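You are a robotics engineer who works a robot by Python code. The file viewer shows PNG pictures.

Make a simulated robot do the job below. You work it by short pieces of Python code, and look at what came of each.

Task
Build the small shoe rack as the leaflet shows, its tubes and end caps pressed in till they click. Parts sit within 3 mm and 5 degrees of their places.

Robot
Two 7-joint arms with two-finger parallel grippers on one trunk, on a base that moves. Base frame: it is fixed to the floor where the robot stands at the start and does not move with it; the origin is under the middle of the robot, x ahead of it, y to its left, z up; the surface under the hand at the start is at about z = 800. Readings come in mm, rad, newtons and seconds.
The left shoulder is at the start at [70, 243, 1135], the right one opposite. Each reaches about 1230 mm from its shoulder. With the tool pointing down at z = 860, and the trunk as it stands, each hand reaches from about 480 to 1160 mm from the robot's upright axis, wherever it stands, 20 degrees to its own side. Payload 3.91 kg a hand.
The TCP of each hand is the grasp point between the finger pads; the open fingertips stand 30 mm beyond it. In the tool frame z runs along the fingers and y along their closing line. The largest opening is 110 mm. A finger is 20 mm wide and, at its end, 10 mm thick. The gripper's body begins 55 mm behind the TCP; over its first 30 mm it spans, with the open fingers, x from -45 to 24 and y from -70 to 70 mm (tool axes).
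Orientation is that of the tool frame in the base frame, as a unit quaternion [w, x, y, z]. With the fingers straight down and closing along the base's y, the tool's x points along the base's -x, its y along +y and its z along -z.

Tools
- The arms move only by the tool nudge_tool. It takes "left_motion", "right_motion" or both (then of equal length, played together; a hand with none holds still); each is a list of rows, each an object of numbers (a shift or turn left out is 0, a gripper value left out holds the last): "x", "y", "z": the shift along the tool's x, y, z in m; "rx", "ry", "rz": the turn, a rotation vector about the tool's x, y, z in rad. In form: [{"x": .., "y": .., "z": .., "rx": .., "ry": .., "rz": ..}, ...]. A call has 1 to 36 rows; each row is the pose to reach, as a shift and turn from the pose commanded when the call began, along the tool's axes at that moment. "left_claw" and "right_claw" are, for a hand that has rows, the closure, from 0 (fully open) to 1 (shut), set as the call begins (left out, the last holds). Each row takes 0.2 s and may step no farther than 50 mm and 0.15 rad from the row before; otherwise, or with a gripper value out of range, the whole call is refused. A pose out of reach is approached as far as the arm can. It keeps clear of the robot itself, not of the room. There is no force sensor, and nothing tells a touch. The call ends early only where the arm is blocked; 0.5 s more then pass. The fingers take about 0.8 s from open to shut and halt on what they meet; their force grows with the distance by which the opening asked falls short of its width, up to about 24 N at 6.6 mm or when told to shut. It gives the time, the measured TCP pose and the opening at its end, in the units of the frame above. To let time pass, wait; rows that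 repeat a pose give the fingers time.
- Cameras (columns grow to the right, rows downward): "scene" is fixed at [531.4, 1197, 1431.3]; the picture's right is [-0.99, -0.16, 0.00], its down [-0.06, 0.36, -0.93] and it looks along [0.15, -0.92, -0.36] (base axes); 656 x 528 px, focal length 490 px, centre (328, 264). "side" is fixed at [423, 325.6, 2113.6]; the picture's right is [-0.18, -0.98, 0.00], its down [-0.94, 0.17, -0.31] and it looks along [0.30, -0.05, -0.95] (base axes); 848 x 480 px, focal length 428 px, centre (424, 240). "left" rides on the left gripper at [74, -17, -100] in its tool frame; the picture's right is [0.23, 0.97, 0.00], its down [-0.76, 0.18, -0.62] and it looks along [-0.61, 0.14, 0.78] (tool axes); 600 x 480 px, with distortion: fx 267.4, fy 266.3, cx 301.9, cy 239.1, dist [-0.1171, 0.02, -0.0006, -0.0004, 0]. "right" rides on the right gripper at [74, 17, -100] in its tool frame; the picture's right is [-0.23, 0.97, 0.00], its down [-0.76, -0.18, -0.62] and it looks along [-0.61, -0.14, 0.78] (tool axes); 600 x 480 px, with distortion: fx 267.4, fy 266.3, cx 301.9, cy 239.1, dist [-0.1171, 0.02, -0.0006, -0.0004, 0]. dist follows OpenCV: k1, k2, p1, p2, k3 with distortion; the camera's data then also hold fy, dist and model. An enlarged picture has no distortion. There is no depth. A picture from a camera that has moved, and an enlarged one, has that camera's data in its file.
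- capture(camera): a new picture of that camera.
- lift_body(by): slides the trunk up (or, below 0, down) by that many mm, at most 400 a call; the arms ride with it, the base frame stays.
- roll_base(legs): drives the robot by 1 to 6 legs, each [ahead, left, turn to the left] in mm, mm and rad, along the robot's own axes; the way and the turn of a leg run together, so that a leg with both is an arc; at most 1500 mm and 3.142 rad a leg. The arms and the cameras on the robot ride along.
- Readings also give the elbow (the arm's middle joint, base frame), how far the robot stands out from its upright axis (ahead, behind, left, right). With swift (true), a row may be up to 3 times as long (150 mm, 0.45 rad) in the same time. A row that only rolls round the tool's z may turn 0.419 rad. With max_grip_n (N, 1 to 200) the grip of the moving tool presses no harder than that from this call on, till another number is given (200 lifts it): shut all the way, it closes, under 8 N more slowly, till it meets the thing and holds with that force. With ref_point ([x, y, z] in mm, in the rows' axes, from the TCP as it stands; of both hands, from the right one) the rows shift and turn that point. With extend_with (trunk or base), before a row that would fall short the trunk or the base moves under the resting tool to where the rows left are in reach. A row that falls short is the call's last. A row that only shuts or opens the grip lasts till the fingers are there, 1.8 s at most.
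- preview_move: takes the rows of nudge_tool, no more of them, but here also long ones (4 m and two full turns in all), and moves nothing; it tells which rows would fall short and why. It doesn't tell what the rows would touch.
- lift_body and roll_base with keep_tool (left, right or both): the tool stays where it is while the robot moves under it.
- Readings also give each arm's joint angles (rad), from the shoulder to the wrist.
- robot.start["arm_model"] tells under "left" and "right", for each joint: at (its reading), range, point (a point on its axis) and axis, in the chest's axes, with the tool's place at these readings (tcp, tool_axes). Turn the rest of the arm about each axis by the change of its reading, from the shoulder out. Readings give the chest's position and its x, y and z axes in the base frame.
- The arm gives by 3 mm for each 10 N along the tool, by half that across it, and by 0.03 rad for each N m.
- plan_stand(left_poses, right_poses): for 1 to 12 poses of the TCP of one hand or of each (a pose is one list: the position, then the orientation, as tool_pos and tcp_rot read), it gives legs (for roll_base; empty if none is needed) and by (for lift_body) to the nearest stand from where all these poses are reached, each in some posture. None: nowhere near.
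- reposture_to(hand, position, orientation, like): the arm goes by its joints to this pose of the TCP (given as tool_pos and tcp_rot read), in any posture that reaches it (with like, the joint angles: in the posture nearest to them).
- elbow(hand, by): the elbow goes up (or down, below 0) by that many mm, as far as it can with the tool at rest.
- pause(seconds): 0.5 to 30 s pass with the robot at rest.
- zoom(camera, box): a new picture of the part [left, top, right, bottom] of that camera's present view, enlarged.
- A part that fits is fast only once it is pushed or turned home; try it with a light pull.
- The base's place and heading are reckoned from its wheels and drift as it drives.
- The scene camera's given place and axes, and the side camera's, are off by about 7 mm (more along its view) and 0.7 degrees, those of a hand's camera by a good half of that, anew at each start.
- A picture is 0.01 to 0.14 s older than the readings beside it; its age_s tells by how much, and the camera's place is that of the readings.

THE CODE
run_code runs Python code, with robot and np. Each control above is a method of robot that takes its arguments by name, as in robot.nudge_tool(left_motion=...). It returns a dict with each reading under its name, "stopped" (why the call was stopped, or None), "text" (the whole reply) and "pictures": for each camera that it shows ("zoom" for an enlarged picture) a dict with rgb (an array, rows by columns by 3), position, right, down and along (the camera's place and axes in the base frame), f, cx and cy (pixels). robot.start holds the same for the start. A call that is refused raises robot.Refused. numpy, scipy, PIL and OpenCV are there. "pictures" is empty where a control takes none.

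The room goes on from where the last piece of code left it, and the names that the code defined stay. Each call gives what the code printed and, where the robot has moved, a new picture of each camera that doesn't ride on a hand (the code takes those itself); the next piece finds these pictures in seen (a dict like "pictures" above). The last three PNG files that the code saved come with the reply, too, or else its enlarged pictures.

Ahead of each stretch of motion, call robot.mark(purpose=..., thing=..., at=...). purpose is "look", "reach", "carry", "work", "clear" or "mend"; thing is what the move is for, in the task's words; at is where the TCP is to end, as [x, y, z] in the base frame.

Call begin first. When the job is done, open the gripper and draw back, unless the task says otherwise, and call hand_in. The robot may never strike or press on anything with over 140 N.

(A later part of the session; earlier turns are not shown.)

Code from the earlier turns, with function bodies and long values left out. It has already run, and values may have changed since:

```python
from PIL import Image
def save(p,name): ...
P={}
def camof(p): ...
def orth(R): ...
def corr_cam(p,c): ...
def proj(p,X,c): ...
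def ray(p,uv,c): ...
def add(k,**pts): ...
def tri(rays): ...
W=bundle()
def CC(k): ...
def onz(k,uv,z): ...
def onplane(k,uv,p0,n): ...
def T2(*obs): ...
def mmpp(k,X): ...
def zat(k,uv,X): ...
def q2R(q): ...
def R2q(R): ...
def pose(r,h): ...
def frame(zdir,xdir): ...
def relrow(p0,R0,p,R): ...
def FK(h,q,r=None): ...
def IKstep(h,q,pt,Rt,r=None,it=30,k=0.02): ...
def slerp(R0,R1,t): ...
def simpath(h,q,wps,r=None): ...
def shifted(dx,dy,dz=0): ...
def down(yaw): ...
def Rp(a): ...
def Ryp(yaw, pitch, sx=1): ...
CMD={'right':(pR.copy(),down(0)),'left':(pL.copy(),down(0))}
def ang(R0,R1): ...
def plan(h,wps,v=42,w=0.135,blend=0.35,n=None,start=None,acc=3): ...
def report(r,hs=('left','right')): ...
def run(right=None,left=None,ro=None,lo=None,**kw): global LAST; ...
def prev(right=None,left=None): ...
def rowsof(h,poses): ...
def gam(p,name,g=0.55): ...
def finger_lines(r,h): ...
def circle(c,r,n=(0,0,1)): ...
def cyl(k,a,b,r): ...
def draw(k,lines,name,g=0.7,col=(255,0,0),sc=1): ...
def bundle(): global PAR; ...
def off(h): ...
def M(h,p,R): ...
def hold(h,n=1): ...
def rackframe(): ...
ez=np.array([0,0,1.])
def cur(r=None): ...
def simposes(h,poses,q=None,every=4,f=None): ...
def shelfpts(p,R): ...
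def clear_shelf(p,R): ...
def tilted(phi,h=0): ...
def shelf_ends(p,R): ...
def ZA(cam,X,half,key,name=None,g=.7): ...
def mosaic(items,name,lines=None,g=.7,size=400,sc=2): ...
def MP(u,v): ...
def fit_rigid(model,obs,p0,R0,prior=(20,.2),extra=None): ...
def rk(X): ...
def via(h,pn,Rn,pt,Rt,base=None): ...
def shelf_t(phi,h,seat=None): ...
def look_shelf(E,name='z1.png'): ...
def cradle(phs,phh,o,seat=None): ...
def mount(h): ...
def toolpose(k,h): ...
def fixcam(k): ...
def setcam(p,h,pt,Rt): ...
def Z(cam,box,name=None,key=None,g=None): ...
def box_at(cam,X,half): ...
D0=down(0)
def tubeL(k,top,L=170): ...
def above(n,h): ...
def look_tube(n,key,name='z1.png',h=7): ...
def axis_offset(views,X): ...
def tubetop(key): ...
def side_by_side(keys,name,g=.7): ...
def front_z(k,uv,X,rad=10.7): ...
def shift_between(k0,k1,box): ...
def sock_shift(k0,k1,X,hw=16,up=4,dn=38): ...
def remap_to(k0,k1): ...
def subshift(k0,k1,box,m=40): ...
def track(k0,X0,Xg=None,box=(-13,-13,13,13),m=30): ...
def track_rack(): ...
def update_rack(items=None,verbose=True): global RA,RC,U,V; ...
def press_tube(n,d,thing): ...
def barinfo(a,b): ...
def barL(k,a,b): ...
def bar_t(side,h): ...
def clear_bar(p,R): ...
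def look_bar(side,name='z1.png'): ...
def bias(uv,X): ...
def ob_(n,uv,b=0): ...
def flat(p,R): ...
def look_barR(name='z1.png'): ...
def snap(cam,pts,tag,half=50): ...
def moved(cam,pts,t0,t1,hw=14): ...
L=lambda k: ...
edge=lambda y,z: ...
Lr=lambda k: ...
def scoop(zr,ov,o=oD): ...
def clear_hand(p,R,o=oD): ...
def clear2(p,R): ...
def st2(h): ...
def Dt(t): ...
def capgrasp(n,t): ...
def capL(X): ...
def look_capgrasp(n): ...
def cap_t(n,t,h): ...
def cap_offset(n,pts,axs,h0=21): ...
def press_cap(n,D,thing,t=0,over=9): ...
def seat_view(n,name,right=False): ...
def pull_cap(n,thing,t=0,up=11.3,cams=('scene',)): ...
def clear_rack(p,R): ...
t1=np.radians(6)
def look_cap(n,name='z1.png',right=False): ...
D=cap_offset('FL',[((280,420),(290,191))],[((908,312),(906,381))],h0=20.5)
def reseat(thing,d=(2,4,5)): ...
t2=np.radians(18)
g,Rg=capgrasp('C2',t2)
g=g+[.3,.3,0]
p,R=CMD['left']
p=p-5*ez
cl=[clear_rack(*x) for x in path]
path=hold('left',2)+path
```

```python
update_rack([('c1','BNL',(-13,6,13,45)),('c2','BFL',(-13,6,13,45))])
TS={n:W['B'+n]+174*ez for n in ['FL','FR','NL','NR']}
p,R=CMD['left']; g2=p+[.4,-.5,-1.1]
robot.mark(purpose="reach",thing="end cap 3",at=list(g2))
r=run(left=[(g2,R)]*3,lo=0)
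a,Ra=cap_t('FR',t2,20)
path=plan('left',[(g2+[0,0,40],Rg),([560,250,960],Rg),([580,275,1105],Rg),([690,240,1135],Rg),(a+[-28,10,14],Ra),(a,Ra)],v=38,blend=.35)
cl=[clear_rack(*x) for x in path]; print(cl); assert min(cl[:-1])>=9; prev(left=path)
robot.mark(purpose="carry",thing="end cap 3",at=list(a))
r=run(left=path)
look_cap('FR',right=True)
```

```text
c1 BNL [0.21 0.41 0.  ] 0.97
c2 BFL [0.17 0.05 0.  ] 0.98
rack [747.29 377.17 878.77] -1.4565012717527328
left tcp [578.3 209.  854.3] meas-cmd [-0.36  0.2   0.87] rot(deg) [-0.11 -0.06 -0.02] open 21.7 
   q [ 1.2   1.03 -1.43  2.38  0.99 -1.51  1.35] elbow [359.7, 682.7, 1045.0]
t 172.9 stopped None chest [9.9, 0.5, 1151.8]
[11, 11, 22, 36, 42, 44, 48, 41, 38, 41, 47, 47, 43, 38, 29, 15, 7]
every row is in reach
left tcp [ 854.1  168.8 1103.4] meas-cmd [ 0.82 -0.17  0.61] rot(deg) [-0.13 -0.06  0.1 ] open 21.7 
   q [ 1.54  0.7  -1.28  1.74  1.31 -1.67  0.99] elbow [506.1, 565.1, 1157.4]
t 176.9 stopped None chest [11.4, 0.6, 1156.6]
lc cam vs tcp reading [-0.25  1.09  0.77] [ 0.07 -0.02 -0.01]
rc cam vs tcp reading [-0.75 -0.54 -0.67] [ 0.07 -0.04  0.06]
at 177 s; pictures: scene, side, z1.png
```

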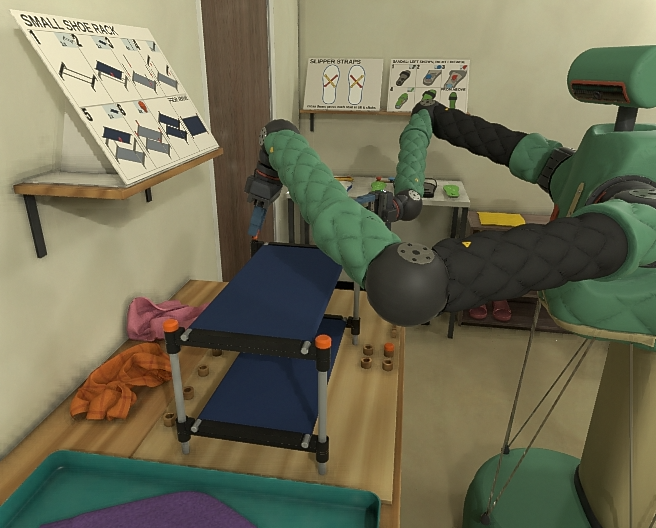

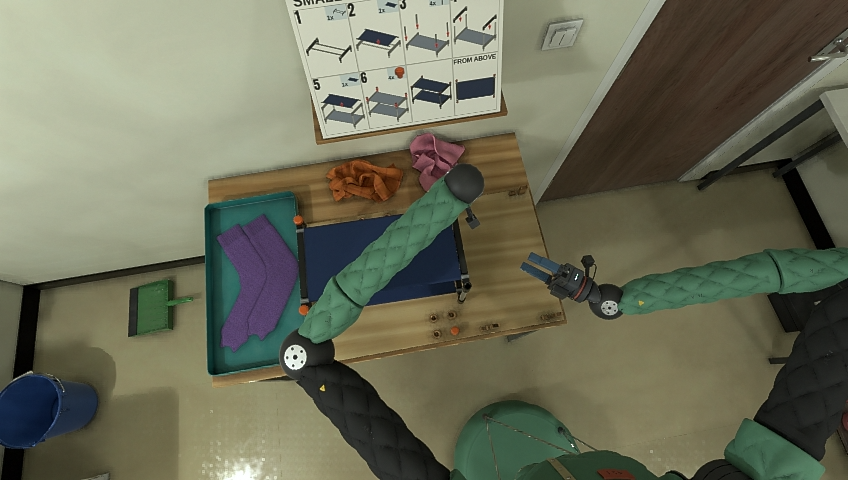

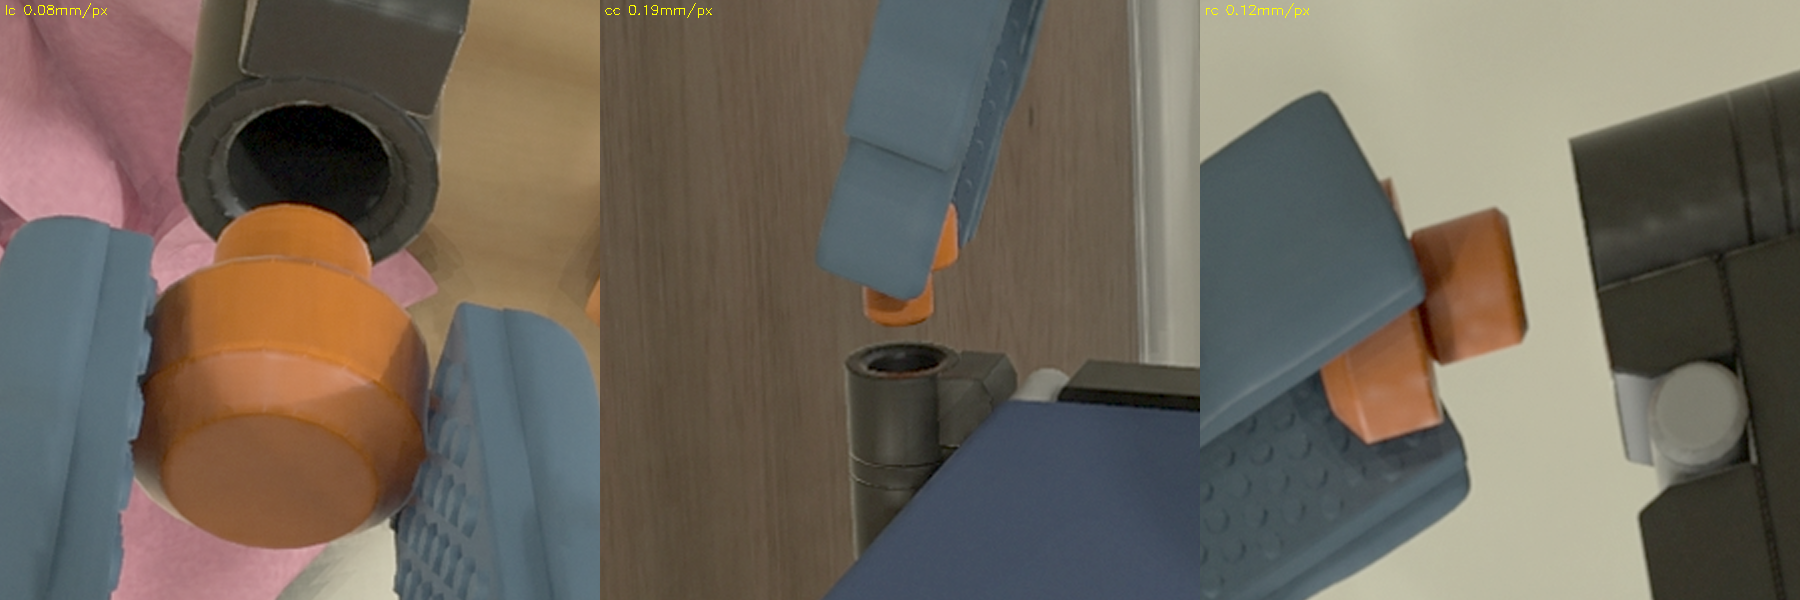

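```python
D=cap_offset('FR',[((270,481),(308,173))],[((898,308),(901,359))],h0=21); print(D)
assert np.abs(D[:2]).max()<3
seatp=press_cap('FR',D,'end cap 3',t2)
seat_view('FR','z3.png',right=True)
pull_cap('FR','end cap 3',t2,up=11.8,cams=('right',))
```

```text
resid [ 0.   -0.03 -0.02  0.11]
[ 0.24 -0.41 21.53]
left tcp [ 852.5  169.2 1081.6] meas-cmd [-1.86 -0.18  9.34] rot(deg) [-0.13 -0.53  0.1 ] open 21.7 
   q [ 1.51  0.7  -1.28  1.75  1.29 -1.65  0.99] elbow [504.1, 565.6, 1143.4]
t 178.7 stopped None chest [9.4, -0.4, 1157.9]
lc cam vs tcp reading [ 0.78 -0.17  2.08] [ 0.09 -0.05  0.01]
rc cam vs tcp reading [-0.35 -0.32 -2.23] [-0.07  0.11 -0.16]
left tcp [ 852.7  169.2 1081.5] meas-cmd [-0.34 -0.18 -2.56] rot(deg) [-0.11 -0.19 -0.02] open 21.7 
   q [ 1.51  0.7  -1.28  1.75  1.29 -1.66  0.99] elbow [507.5, 564.4, 1145.4]
t 179.6 stopped None chest [11.4, -0.6, 1156.4]
rbsocket cam vs tcp reading [ 0.75 -0.1  -0.36] [-0.06  0.    0.01]
right rose by {'socket': (0.86, 0.99), 'base': (0.88, 0.97), 'hand': (0.49, 1.0)}
lpb cam vs tcp reading [ 0.81 -0.45  2.03] [0.17 0.05 0.18]
at 180 s; pictures: scene, side, z3.png, z1.png, z2.png
```

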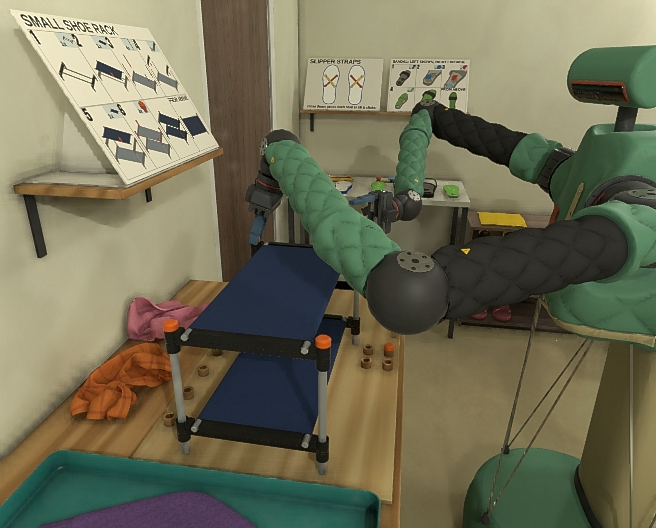

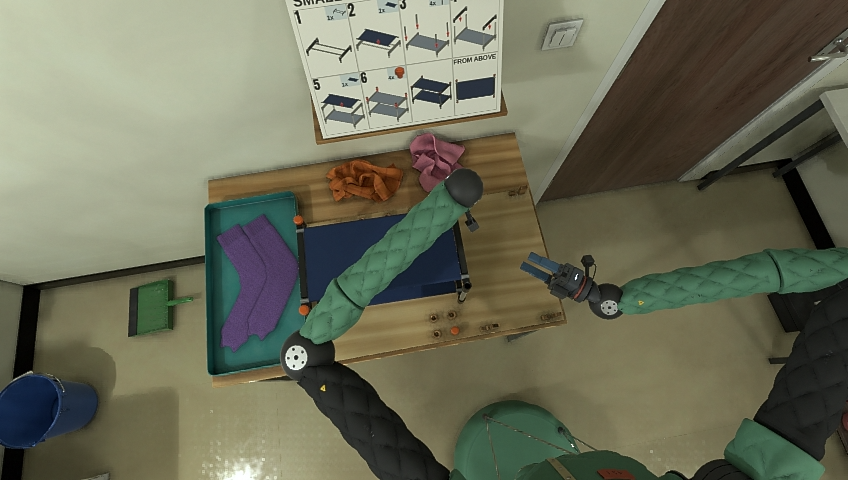

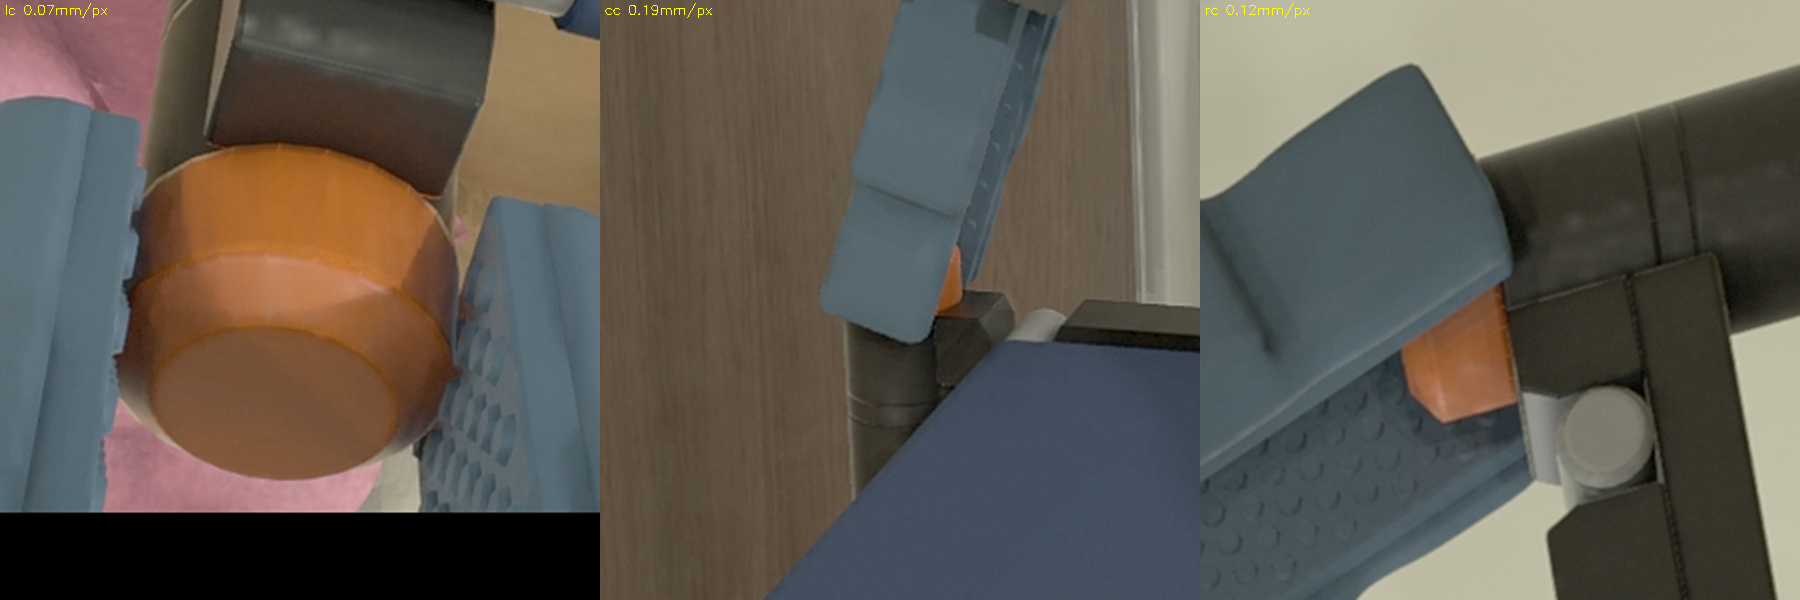

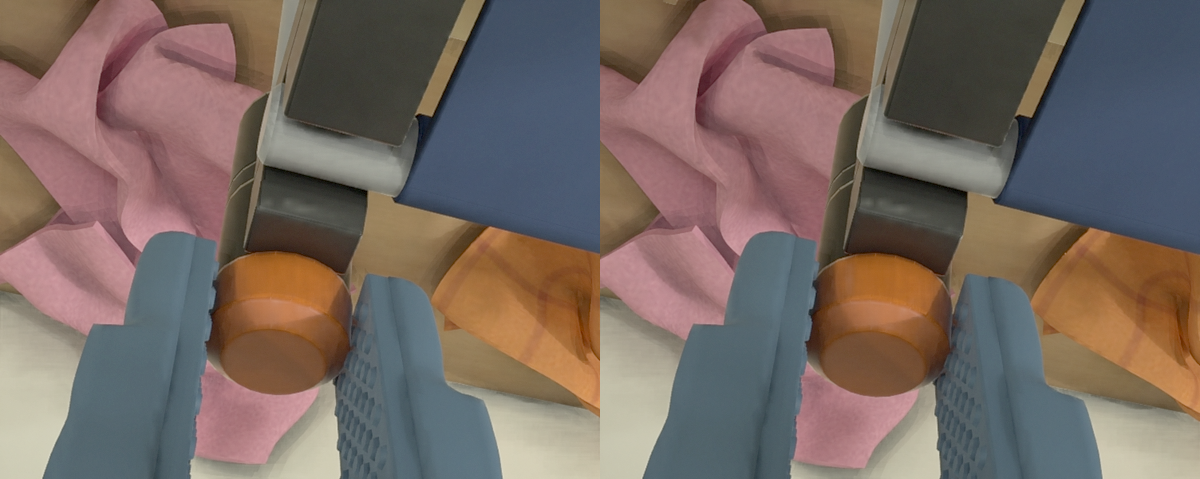

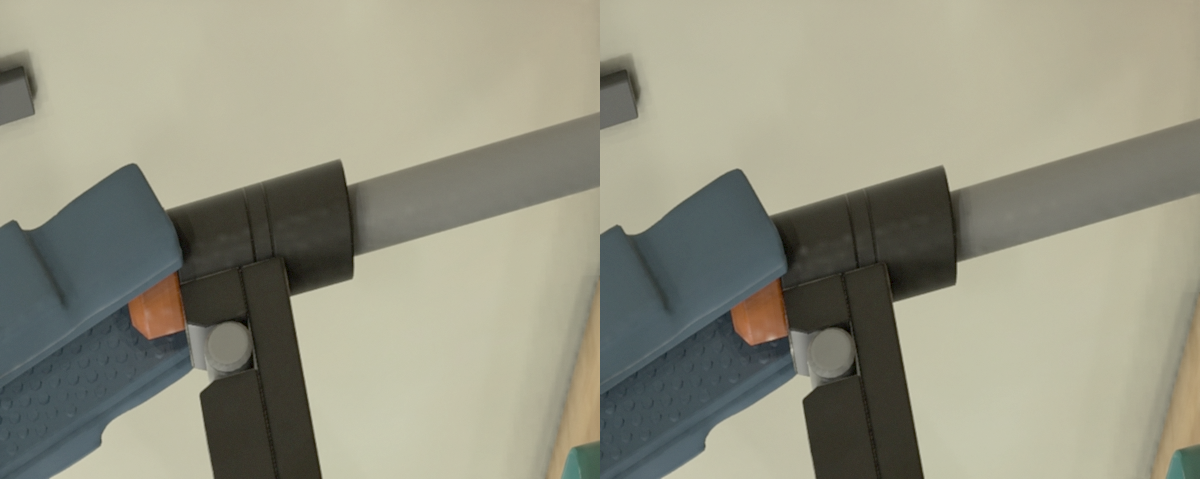

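```python
pts_={'sockFR':TS['FR']-20*ez+[0,0,0],'baseNR':W['BNR']-25*ez,'baseNL':W['BNL']-25*ez,'baseFL':W['BFL']-25*ez}
ptsr={'sockFR':TS['FR']-27*ez,'baseFR':W['BFR']-20*ez,'sockNR':TS['NR']-10*ez,'baseNR':W['BNR']-20*ez,'cup':W['C2']-18*ez}
snap('scene',pts_,'a'); snap('right',ptsr,'a')
p,R=CMD['left']; robot.mark(purpose="work",thing="end cap 3",at=list(p+3*ez))
r=run(left=[(p+x*ez,R) for x in (1.5,3)])
snap('scene',pts_,'b'); snap('right',ptsr,'b')
print(moved('scene',pts_,'a','b',hw=12)); print(moved('right',ptsr,'a','b',hw=14))
side_by_side(['rasockFR','rbsockFR'],'z1.png',.6); side_by_side(['rabaseFR','rbbaseFR'],'z2.png',.6); side_by_side(['rasockNR','rbsockNR'],'z3.png',.6)
```

```text
left tcp [ 854.4  168.4 1085.8] meas-cmd [ 1.36 -0.98 -1.26] rot(deg) [-0.11 -0.06 -0.02] open 21.7 
   q [ 1.52  0.7  -1.28  1.75  1.29 -1.66  0.99] elbow [506.4, 563.4, 1145.2]
t 180.3 stopped None chest [11.3, -0.7, 1156.6]
rbsockFR cam vs tcp reading [ 0.05  0.2  -0.93] [-0.05 -0.01  0.01]
{'sockFR': (4.93, 0.97), 'baseNR': (-0.01, 1.0), 'baseNL': (0.0, 1.0), 'baseFL': (0.01, 0.99)}
{'sockFR': (4.54, 1.0), 'baseFR': (-0.55, 0.99), 'sockNR': (4.35, 0.93), 'baseNR': (-0.46, 1.0), 'cup': (-0.38, 1.0)}
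at 180 s; pictures: scene, side, z1.png, z2.png, z3.png
```

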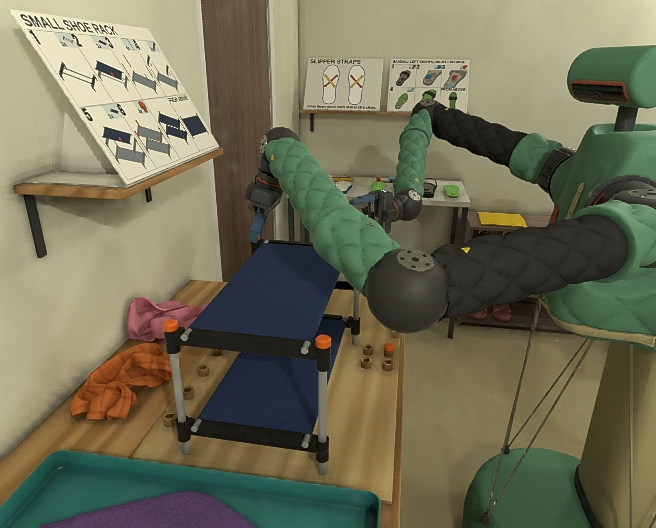

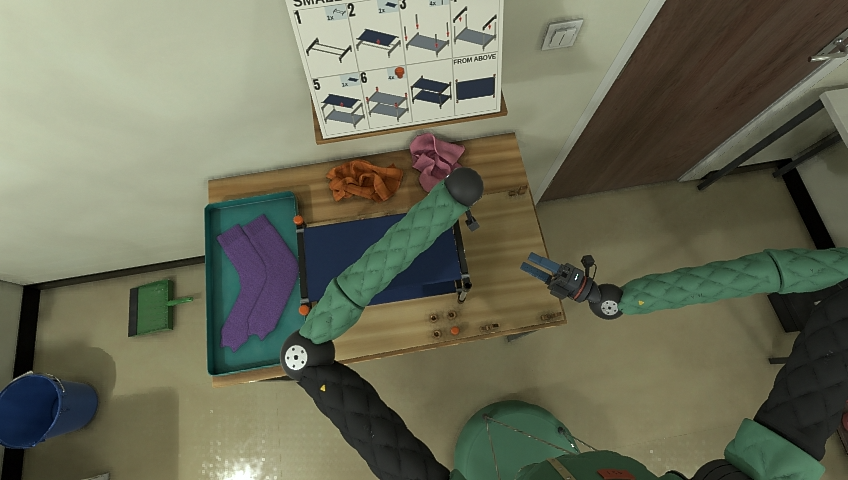

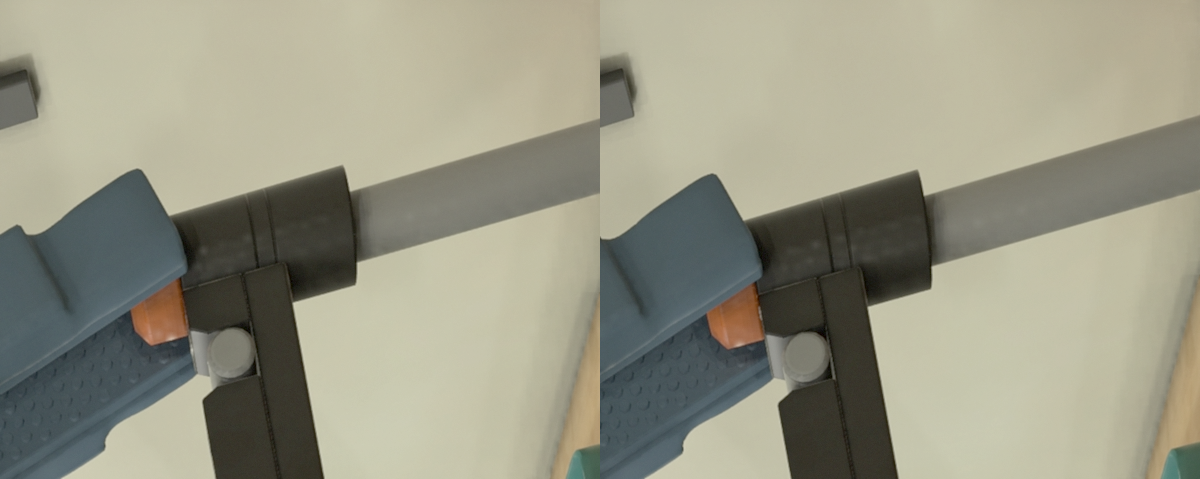

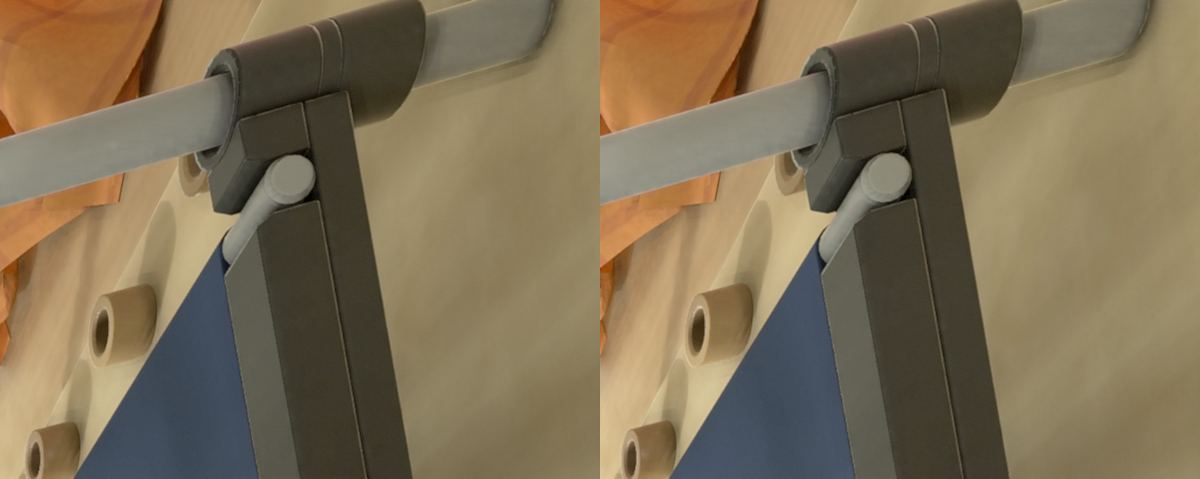

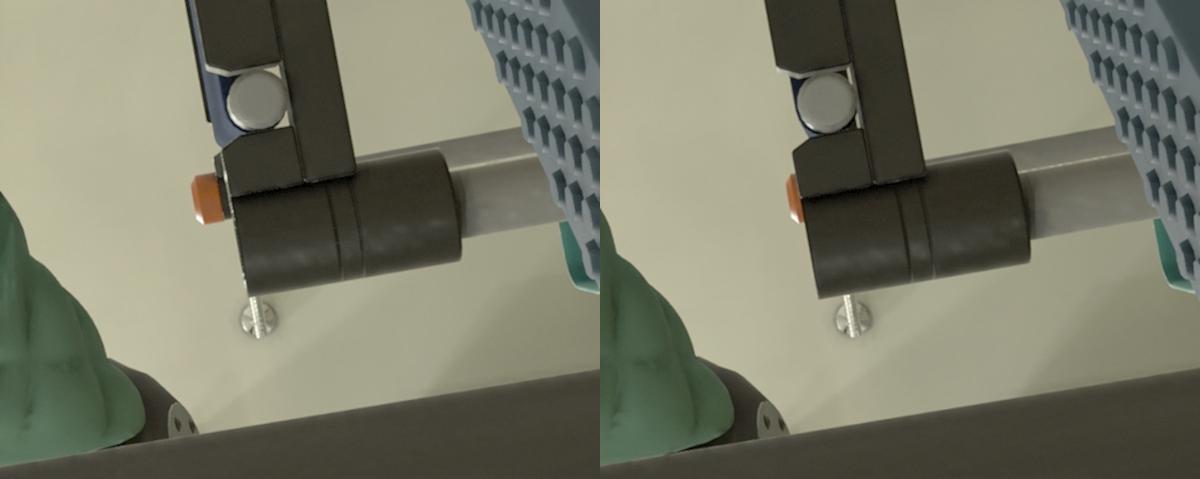

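```python
from scipy import ndimage as ndi
def strip(k,n,z0,z1,dz=0,step=.15):
    X=W['B'+n].copy(); pos,_=corr_cam(P[k],CC(k)); v=pos-X; v[2]=0; v/=np.linalg.norm(v); s=np.cross(ez,v)
    zs=np.arange(z0,z1,step); an=np.linspace(-.9,.9,60)
    pts=np.array([[np.r_[X[:2],z]+6.5*(v*np.cos(a)+s*np.sin(a)) for a in an] for z in zs]).reshape(-1,3)
    uv=proj(P[k],pts,CC(k)); g=P[k]['rgb'].astype(float).mean(2)
    return ndi.map_coordinates(g,[uv[:,1],uv[:,0]],order=1,cval=np.nan).reshape(len(zs),-1)
ims=[]
for k0,k1,n,z0,z1 in [('rasockFR','rbsockFR','FR',965,1008),('rabaseFR','rbbaseFR','FR',886,915),('rabaseNR','rbbaseNR','NR',886,915),('cabaseNR','cbbaseNR','NR',886,930)]:
    S_=[]
    for k in (k0,k1):
        s=strip(k,n,z0,z1); s=np.where(np.isnan(s),np.nanmean(s,0),s); s=ndi.gaussian_filter(s,(3,2))-ndi.gaussian_filter(s,(40,2)); S_.append(s)
    a,b=S_; sh=np.arange(-20,60); m=60
    c=[np.corrcoef(a[20:-m].ravel(),b[20+d:len(b)-m+d].ravel())[0,1] for d in sh]
    print(k0,'best shift mm',sh[np.argmax(c)]*.15,round(max(c),2),'at 0:',round(c[20],2),'at 4.9:',round(c[20+33],2),'contrast',a.std().round(2))
    im=np.hstack([a,np.zeros((len(a),4)),b])[::-1]; ims.append(np.pad(np.clip(128+im*50,0,255),((0,300-len(im)),(0,12))))
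Image.fromarray(np.hstack(ims).astype(np.uint8)).resize((1632,900)).save('z1.png')
```

```text
rasockFR best shift mm 1.65 0.56 at 0: 0.37 at 4.9: 0.15 contrast 1.08
rabaseFR best shift mm -3.0 0.52 at 0: -0.01 at 4.9: -0.24 contrast 0.97
rabaseNR best shift mm 3.0 0.58 at 0: -0.31 at 4.9: -0.07 contrast 0.49
cabaseNR best shift mm 0.44999999999999996 0.6 at 0: 0.57 at 4.9: 0.18 contrast 0.83
at 180 s; pictures: z1.png
```

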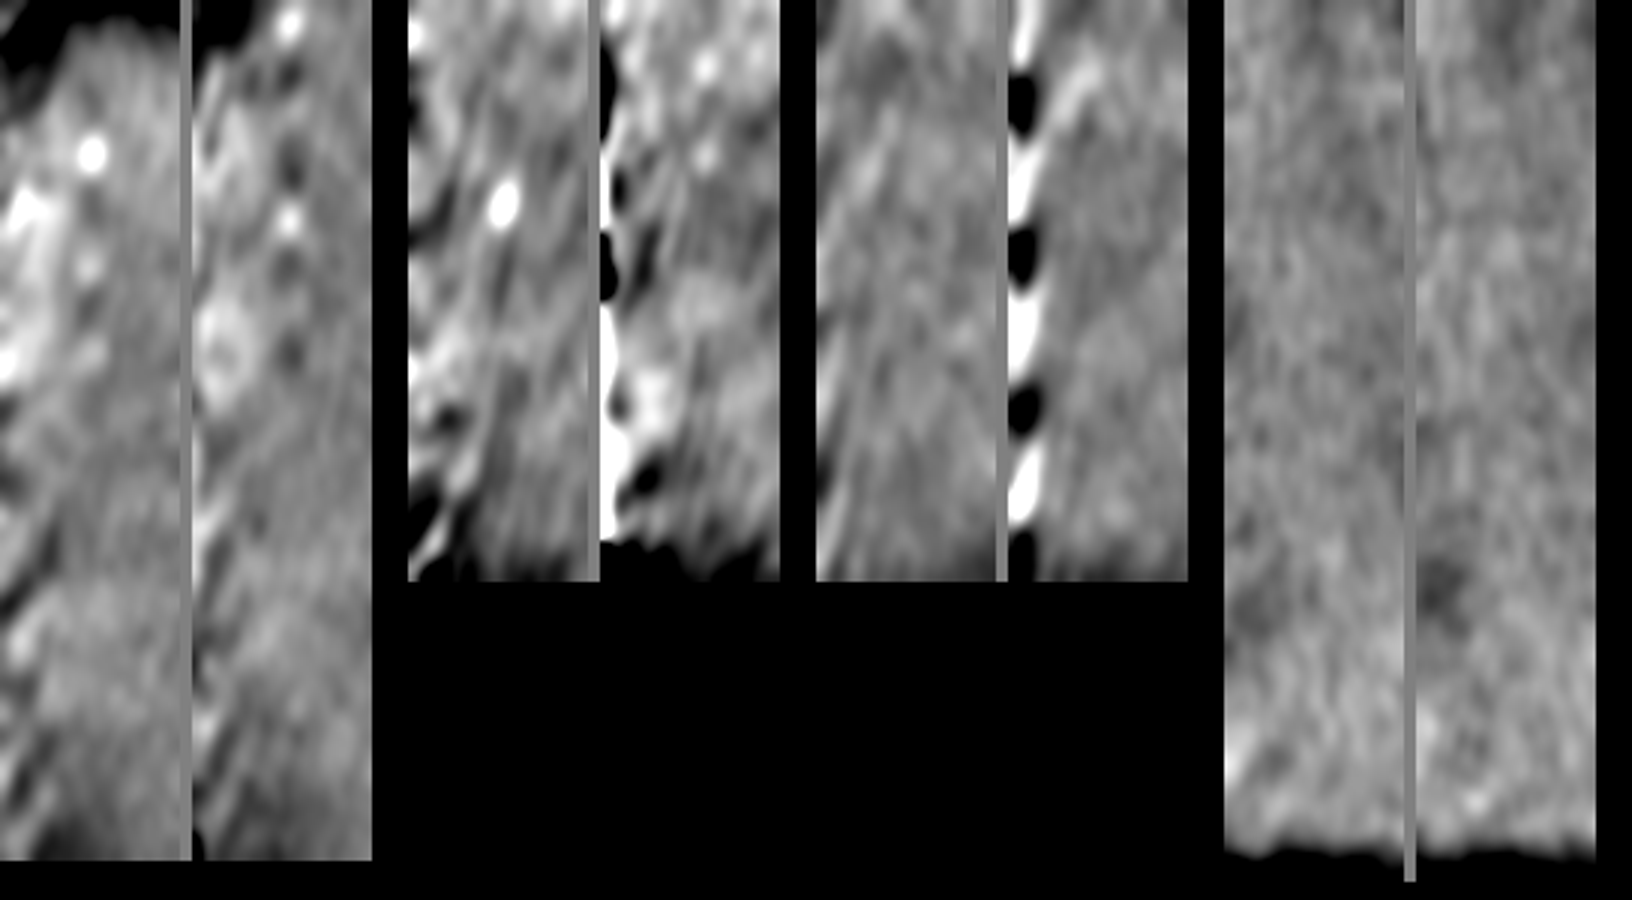

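```python
p,R=CMD['left']; robot.mark(purpose="work",thing="end cap 3",at=list(p-5*ez))
r=run(left=[(p-x*ez,R) for x in (2,4.5,6.3)])
snap('scene',pts_,'b'); snap('right',ptsr,'b')
print('against the seated state',moved('scene',pts_,'a','b',hw=12)); print(moved('right',ptsr,'a','b',hw=14))
side_by_side(['rasockNR','rbsockNR'],'z3.png',.6)
```

```text
left tcp [ 852.5  169.4 1082.3] meas-cmd [-0.54  0.02  1.54] rot(deg) [-0.23 -0.19 -0.04] open 21.7 
   q [ 1.51  0.71 -1.28  1.75  1.29 -1.66  0.99] elbow [504.7, 566.9, 1142.8]
t 181.7 stopped None chest [11.0, -0.9, 1156.7]
rbsockFR cam vs tcp reading [-0.4   0.18 -0.41] [ 0.01 -0.04  0.08]
against the seated state {'sockFR': (-0.38, 0.97), 'baseNR': (-0.01, 0.99), 'baseNL': (0.0, 1.0), 'baseFL': (0.01, 0.99)}
{'sockFR': (-0.44, 1.0), 'baseFR': (-0.47, 0.98), 'sockNR': (-0.35, 0.99), 'baseNR': (-0.31, 1.0), 'cup': (-0.25, 0.99)}
at 182 s; pictures: scene, side, z3.png
```

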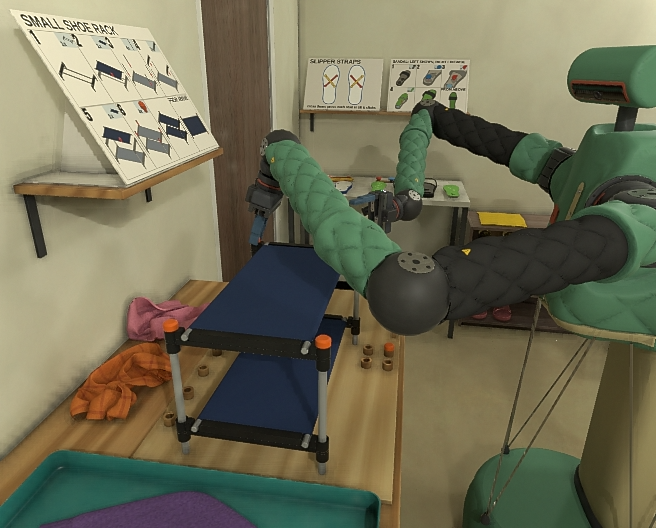

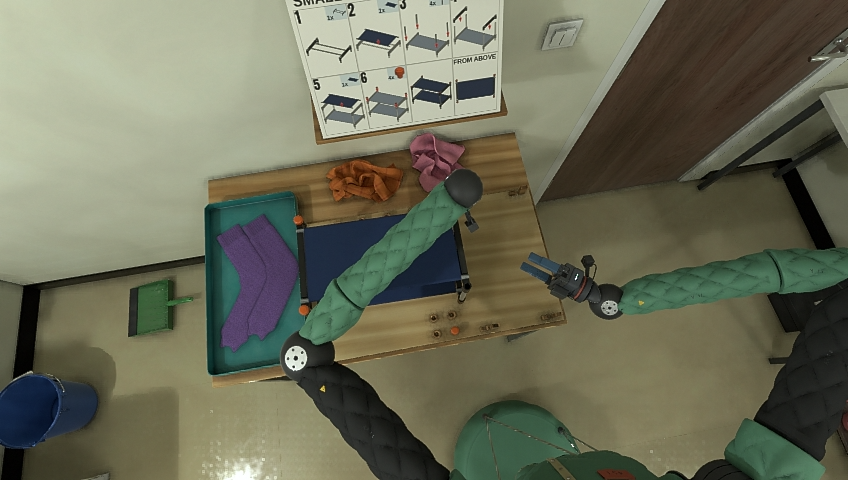

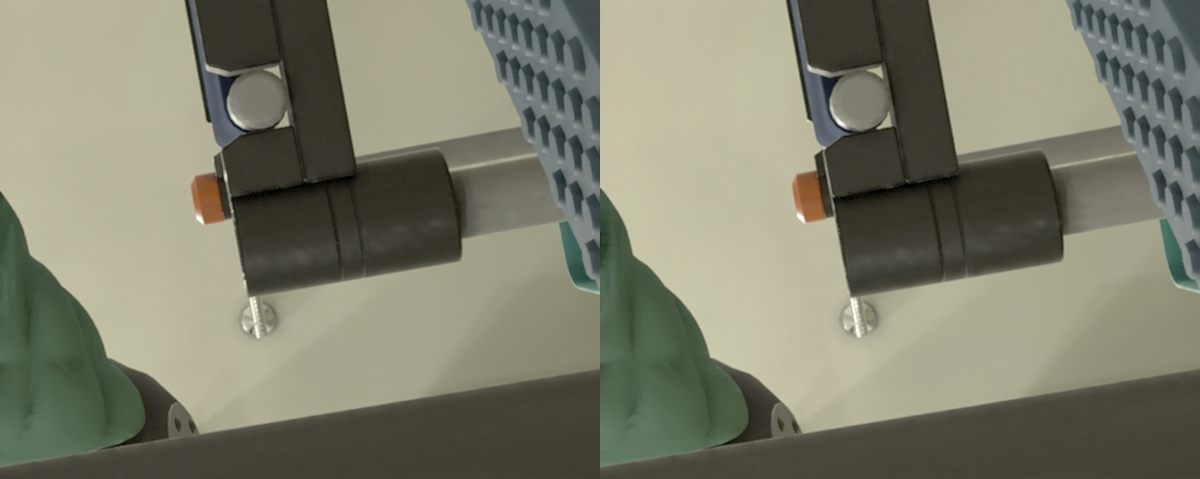

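```python
p,R=CMD['left']; robot.mark(purpose="work",thing="end cap 3",at=list(p))
r=run(left=[(p+[x*.147,0,-x],R) for x in (3.5,7,8.5,8.5,5,1)])
g,Rg=capgrasp('C4',0); g=g+[.4,0,-.4]
p,R=CMD['left']
path=hold('left',2)+plan('left',[(p+[-10,0,45],R),([680,220,1130],Dt(.15)),([545,240,1100],D0),([538,213,930],D0),(g+[0,0,32],Rg),(g,Rg)],v=38,blend=.35)
cl=[clear_rack(*x) for x in path]; print(cl); assert min(cl[4:])>10; prev(left=path)
robot.mark(purpose="reach",thing="end cap 4",at=list(g))
r=run(left=path,lo=40)
look_capgrasp('C4')
```

```text
left tcp [ 853.   169.5 1082.1] meas-cmd [-0.19  0.12  2.34] rot(deg) [-0.26 -0.3   0.19] open 21.7 
   q [ 1.52  0.71 -1.29  1.75  1.29 -1.65  0.99] elbow [505.4, 567.0, 1143.3]
t 183.1 stopped None chest [11.1, -0.3, 1156.6]
[0, 0, 0, 20, 40, 43, 45, 45, 43, 26, 21, 35, 55, 52, 30, 28, 27, 26, 26, 26]
every row is in reach
left tcp [540.1 209.8 856.6] meas-cmd [0.26 0.7  1.  ] rot(deg) [0.11 0.   0.  ] open 39.7 
   q [ 1.24  1.02 -1.45  2.34  1.32 -1.57  1.31] elbow [371.0, 683.0, 1059.1]
t 188.4 stopped None chest [9.8, 0.8, 1156.5]
lg cam vs tcp reading [-0.15  0.98  1.72] [-0.06 -0.   -0.17]
tool [540.03 210.29 857.46]
at 188 s; pictures: scene, side, z1.png, z2.png
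```

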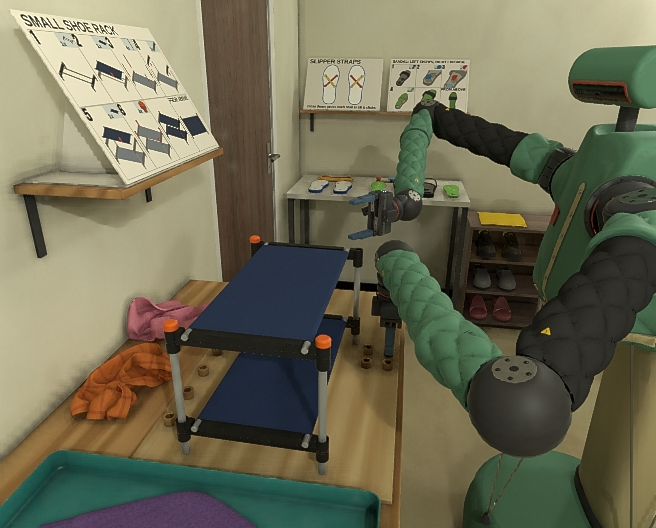

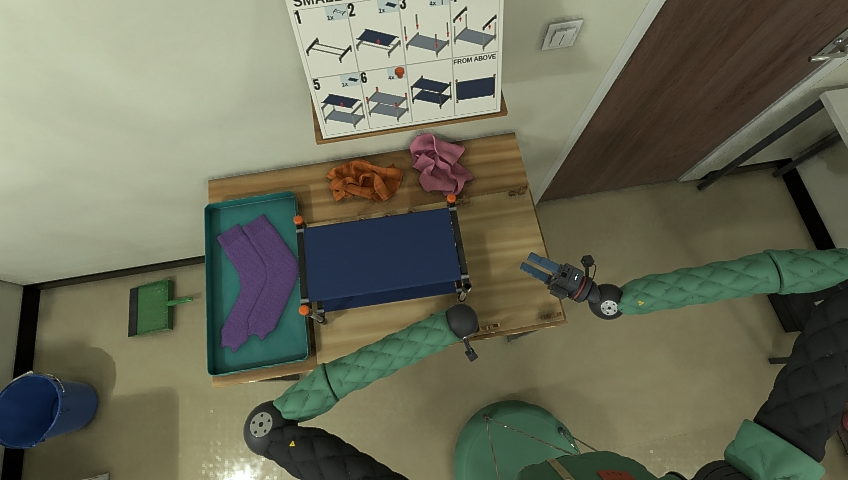

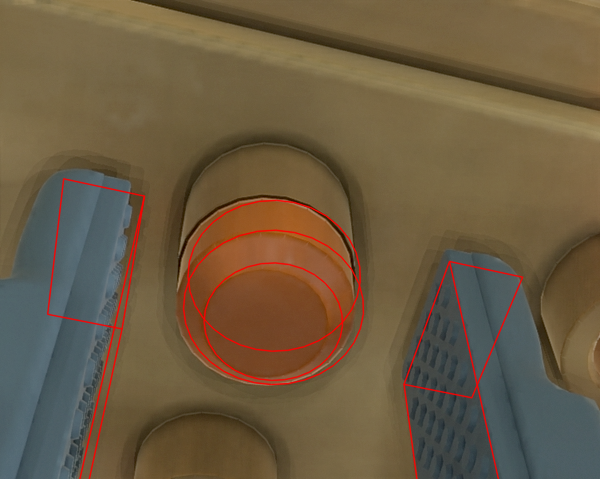

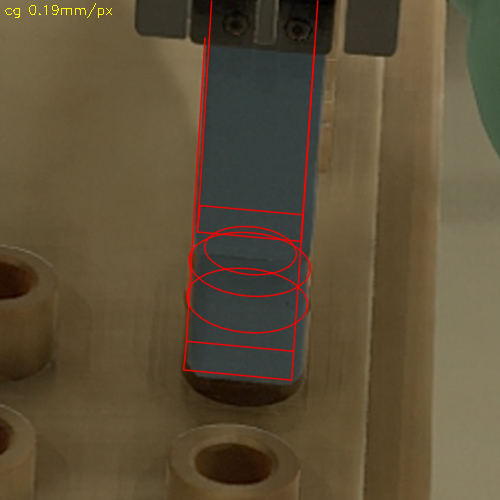

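```python
update_rack([('c1','BNL',(-13,6,13,45)),('c2','BFL',(-13,6,13,45))])
TS={n:W['B'+n]+174*ez for n in ['FL','FR','NL','NR']}
p,R=CMD['left']; g2=p+[0,-.7,-.3]
robot.mark(purpose="reach",thing="end cap 4",at=list(g2))
r=run(left=[(g2,R)]*2,lo=0)
a,Ra=cap_t('NR',0,20)
path=plan('left',[(g2+[0,0,45],D0),([545,205,1075],D0),(a+[-35,12,18],D0),(a,Ra)],v=38,blend=.35)
cl=[clear_rack(*x) for x in path]; print(cl); assert min(cl[:-1])>=9
robot.mark(purpose="carry",thing="end cap 4",at=list(a))
r=run(left=path)
look_cap('NR',right=True)
```

```text
c1 BNL [0.22 0.27 0.  ] 0.97
c2 BFL [ 0.18 -0.01  0.  ] 0.98
rack [747.37 377.08 878.77] -1.4364774447831434
left tcp [539.9 210.1 856.7] meas-cmd [0.06 1.7  1.4 ] rot(deg) [0.11 0.   0.  ] open 21.5 
   q [ 1.24  1.02 -1.45  2.34  1.32 -1.57  1.31] elbow [371.0, 683.0, 1059.1]
t 189.4 stopped None chest [9.9, 0.8, 1156.5]
[26, 26, 25, 24, 23, 45, 53, 35, 26, 15, 10]
left tcp [ 622.5  175.3 1104.5] meas-cmd [0.75 0.22 0.21] rot(deg) [0.11 0.   0.  ] open 21.5 
   q [ 1.61  0.87 -1.32  2.15  1.75 -1.8   1.3 ] elbow [446.6, 631.4, 1179.9]
t 192.1 stopped None chest [9.6, 0.1, 1156.5]
lc cam vs tcp reading [-0.96 -0.17  0.59] [-0.07  0.1  -0.04]
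rc cam vs tcp reading [-1.71 -0.32 -1.36] [ 0.03 -0.    0.13]
at 192 s; pictures: scene, side, z1.png
```

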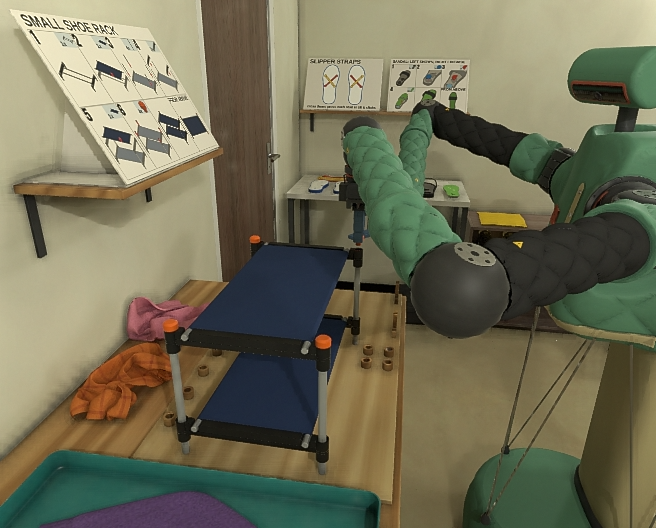

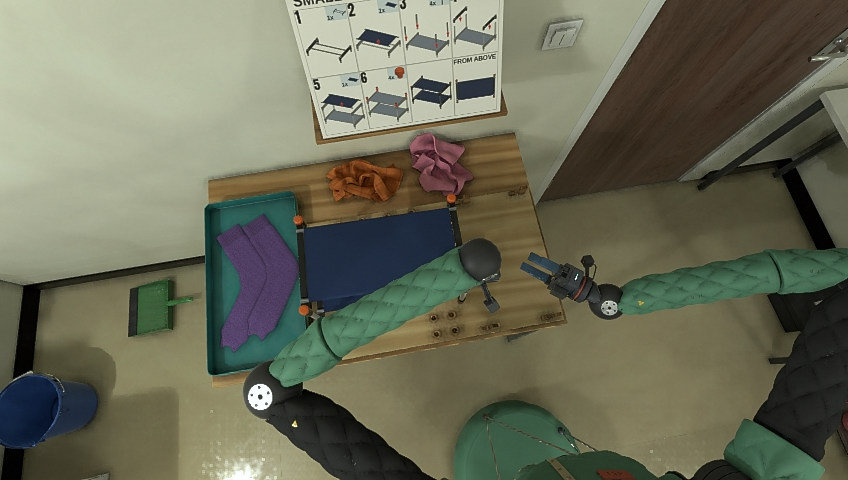

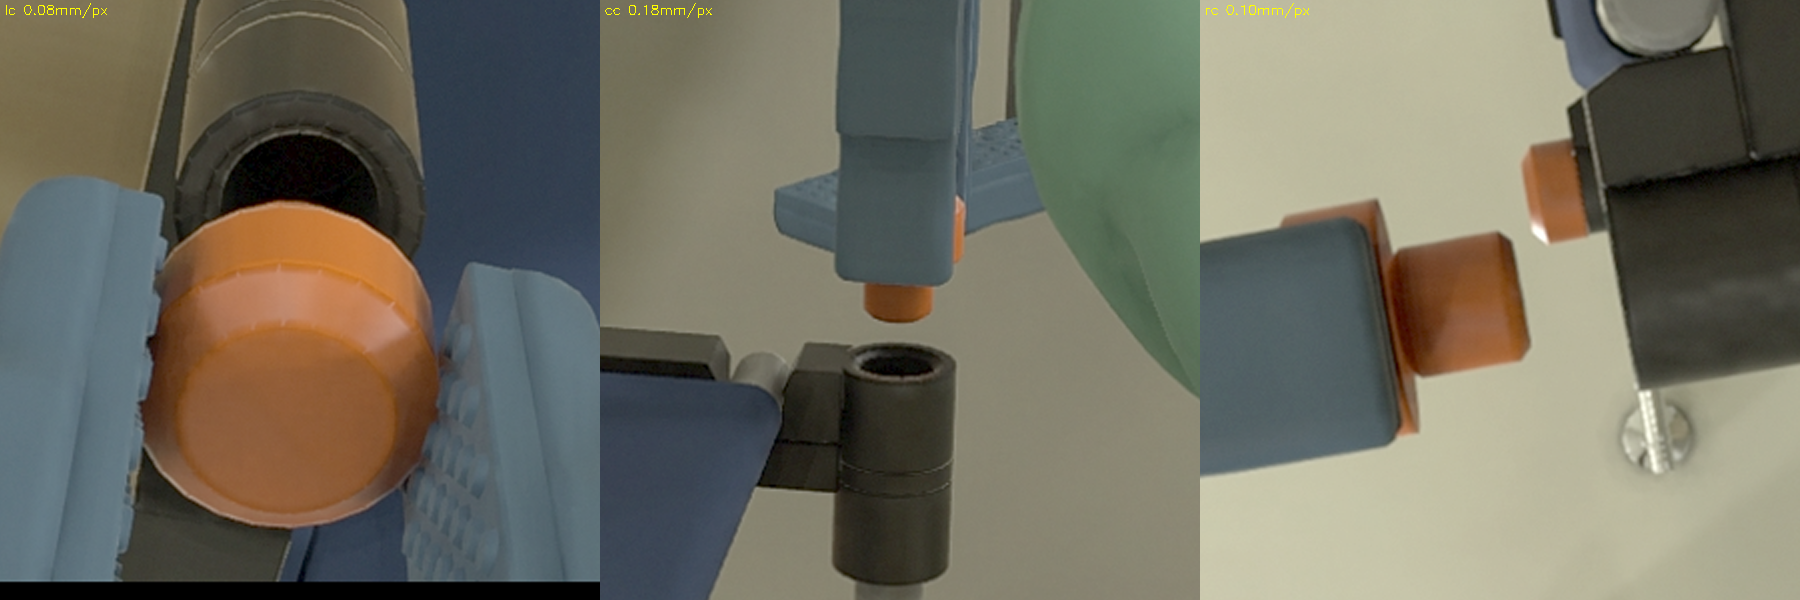

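```python
D=cap_offset('NR',[((287,421),(301,201))],[((898,305),(899,362))],h0=21); print(D)
assert np.abs(D[:2]).max()<3
seatp=press_cap('NR',D,'end cap 4',0)
seat_view('NR','z3.png',right=True)
pull_cap('NR','end cap 4',0,up=11.5,cams=('scene','right'))
```

```text
resid [ 0.01 -0.08 -0.08  0.24]
[ 0.69 -0.72 22.15]
left tcp [ 621.3  174.9 1083.2] meas-cmd [ 0.24 -0.89 10.07] rot(deg) [-0.11 -0.23  0.  ] open 21.5 
   q [ 1.58  0.87 -1.33  2.15  1.71 -1.77  1.29] elbow [441.4, 635.7, 1170.0]
t 194.0 stopped None chest [7.3, 1.0, 1156.2]
lc cam vs tcp reading [1.29 0.96 0.92] [ 0.13 -0.09 -0.13]
rc cam vs tcp reading [-1.39 -0.03 -1.89] [0.06 0.   0.13]
left tcp [ 622.2  174.5 1084.2] meas-cmd [ 1.14 -1.29 -0.43] rot(deg) [ 0.    0.11 -0.11] open 21.5 
   q [ 1.6   0.88 -1.34  2.15  1.72 -1.77  1.29] elbow [445.5, 634.7, 1175.0]
t 195.2 stopped None chest [10.6, 0.9, 1156.1]
scene rose by {'socket': (1.25, 0.97), 'base': (0.02, 0.98), 'hand': (0.36, 0.96)}
rbsocket cam vs tcp reading [-1.39 -0.02 -1.87] [0.03 0.   0.13]
right rose by {'socket': (1.29, 0.97), 'base': (-0.37, 0.99), 'hand': (1.37, 1.0)}
lpb cam vs tcp reading [-0.12  2.24  1.8 ] [ 0.05 -0.03 -0.  ]
at 195 s; pictures: scene, side, z3.png, z1.png, z2.png
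```

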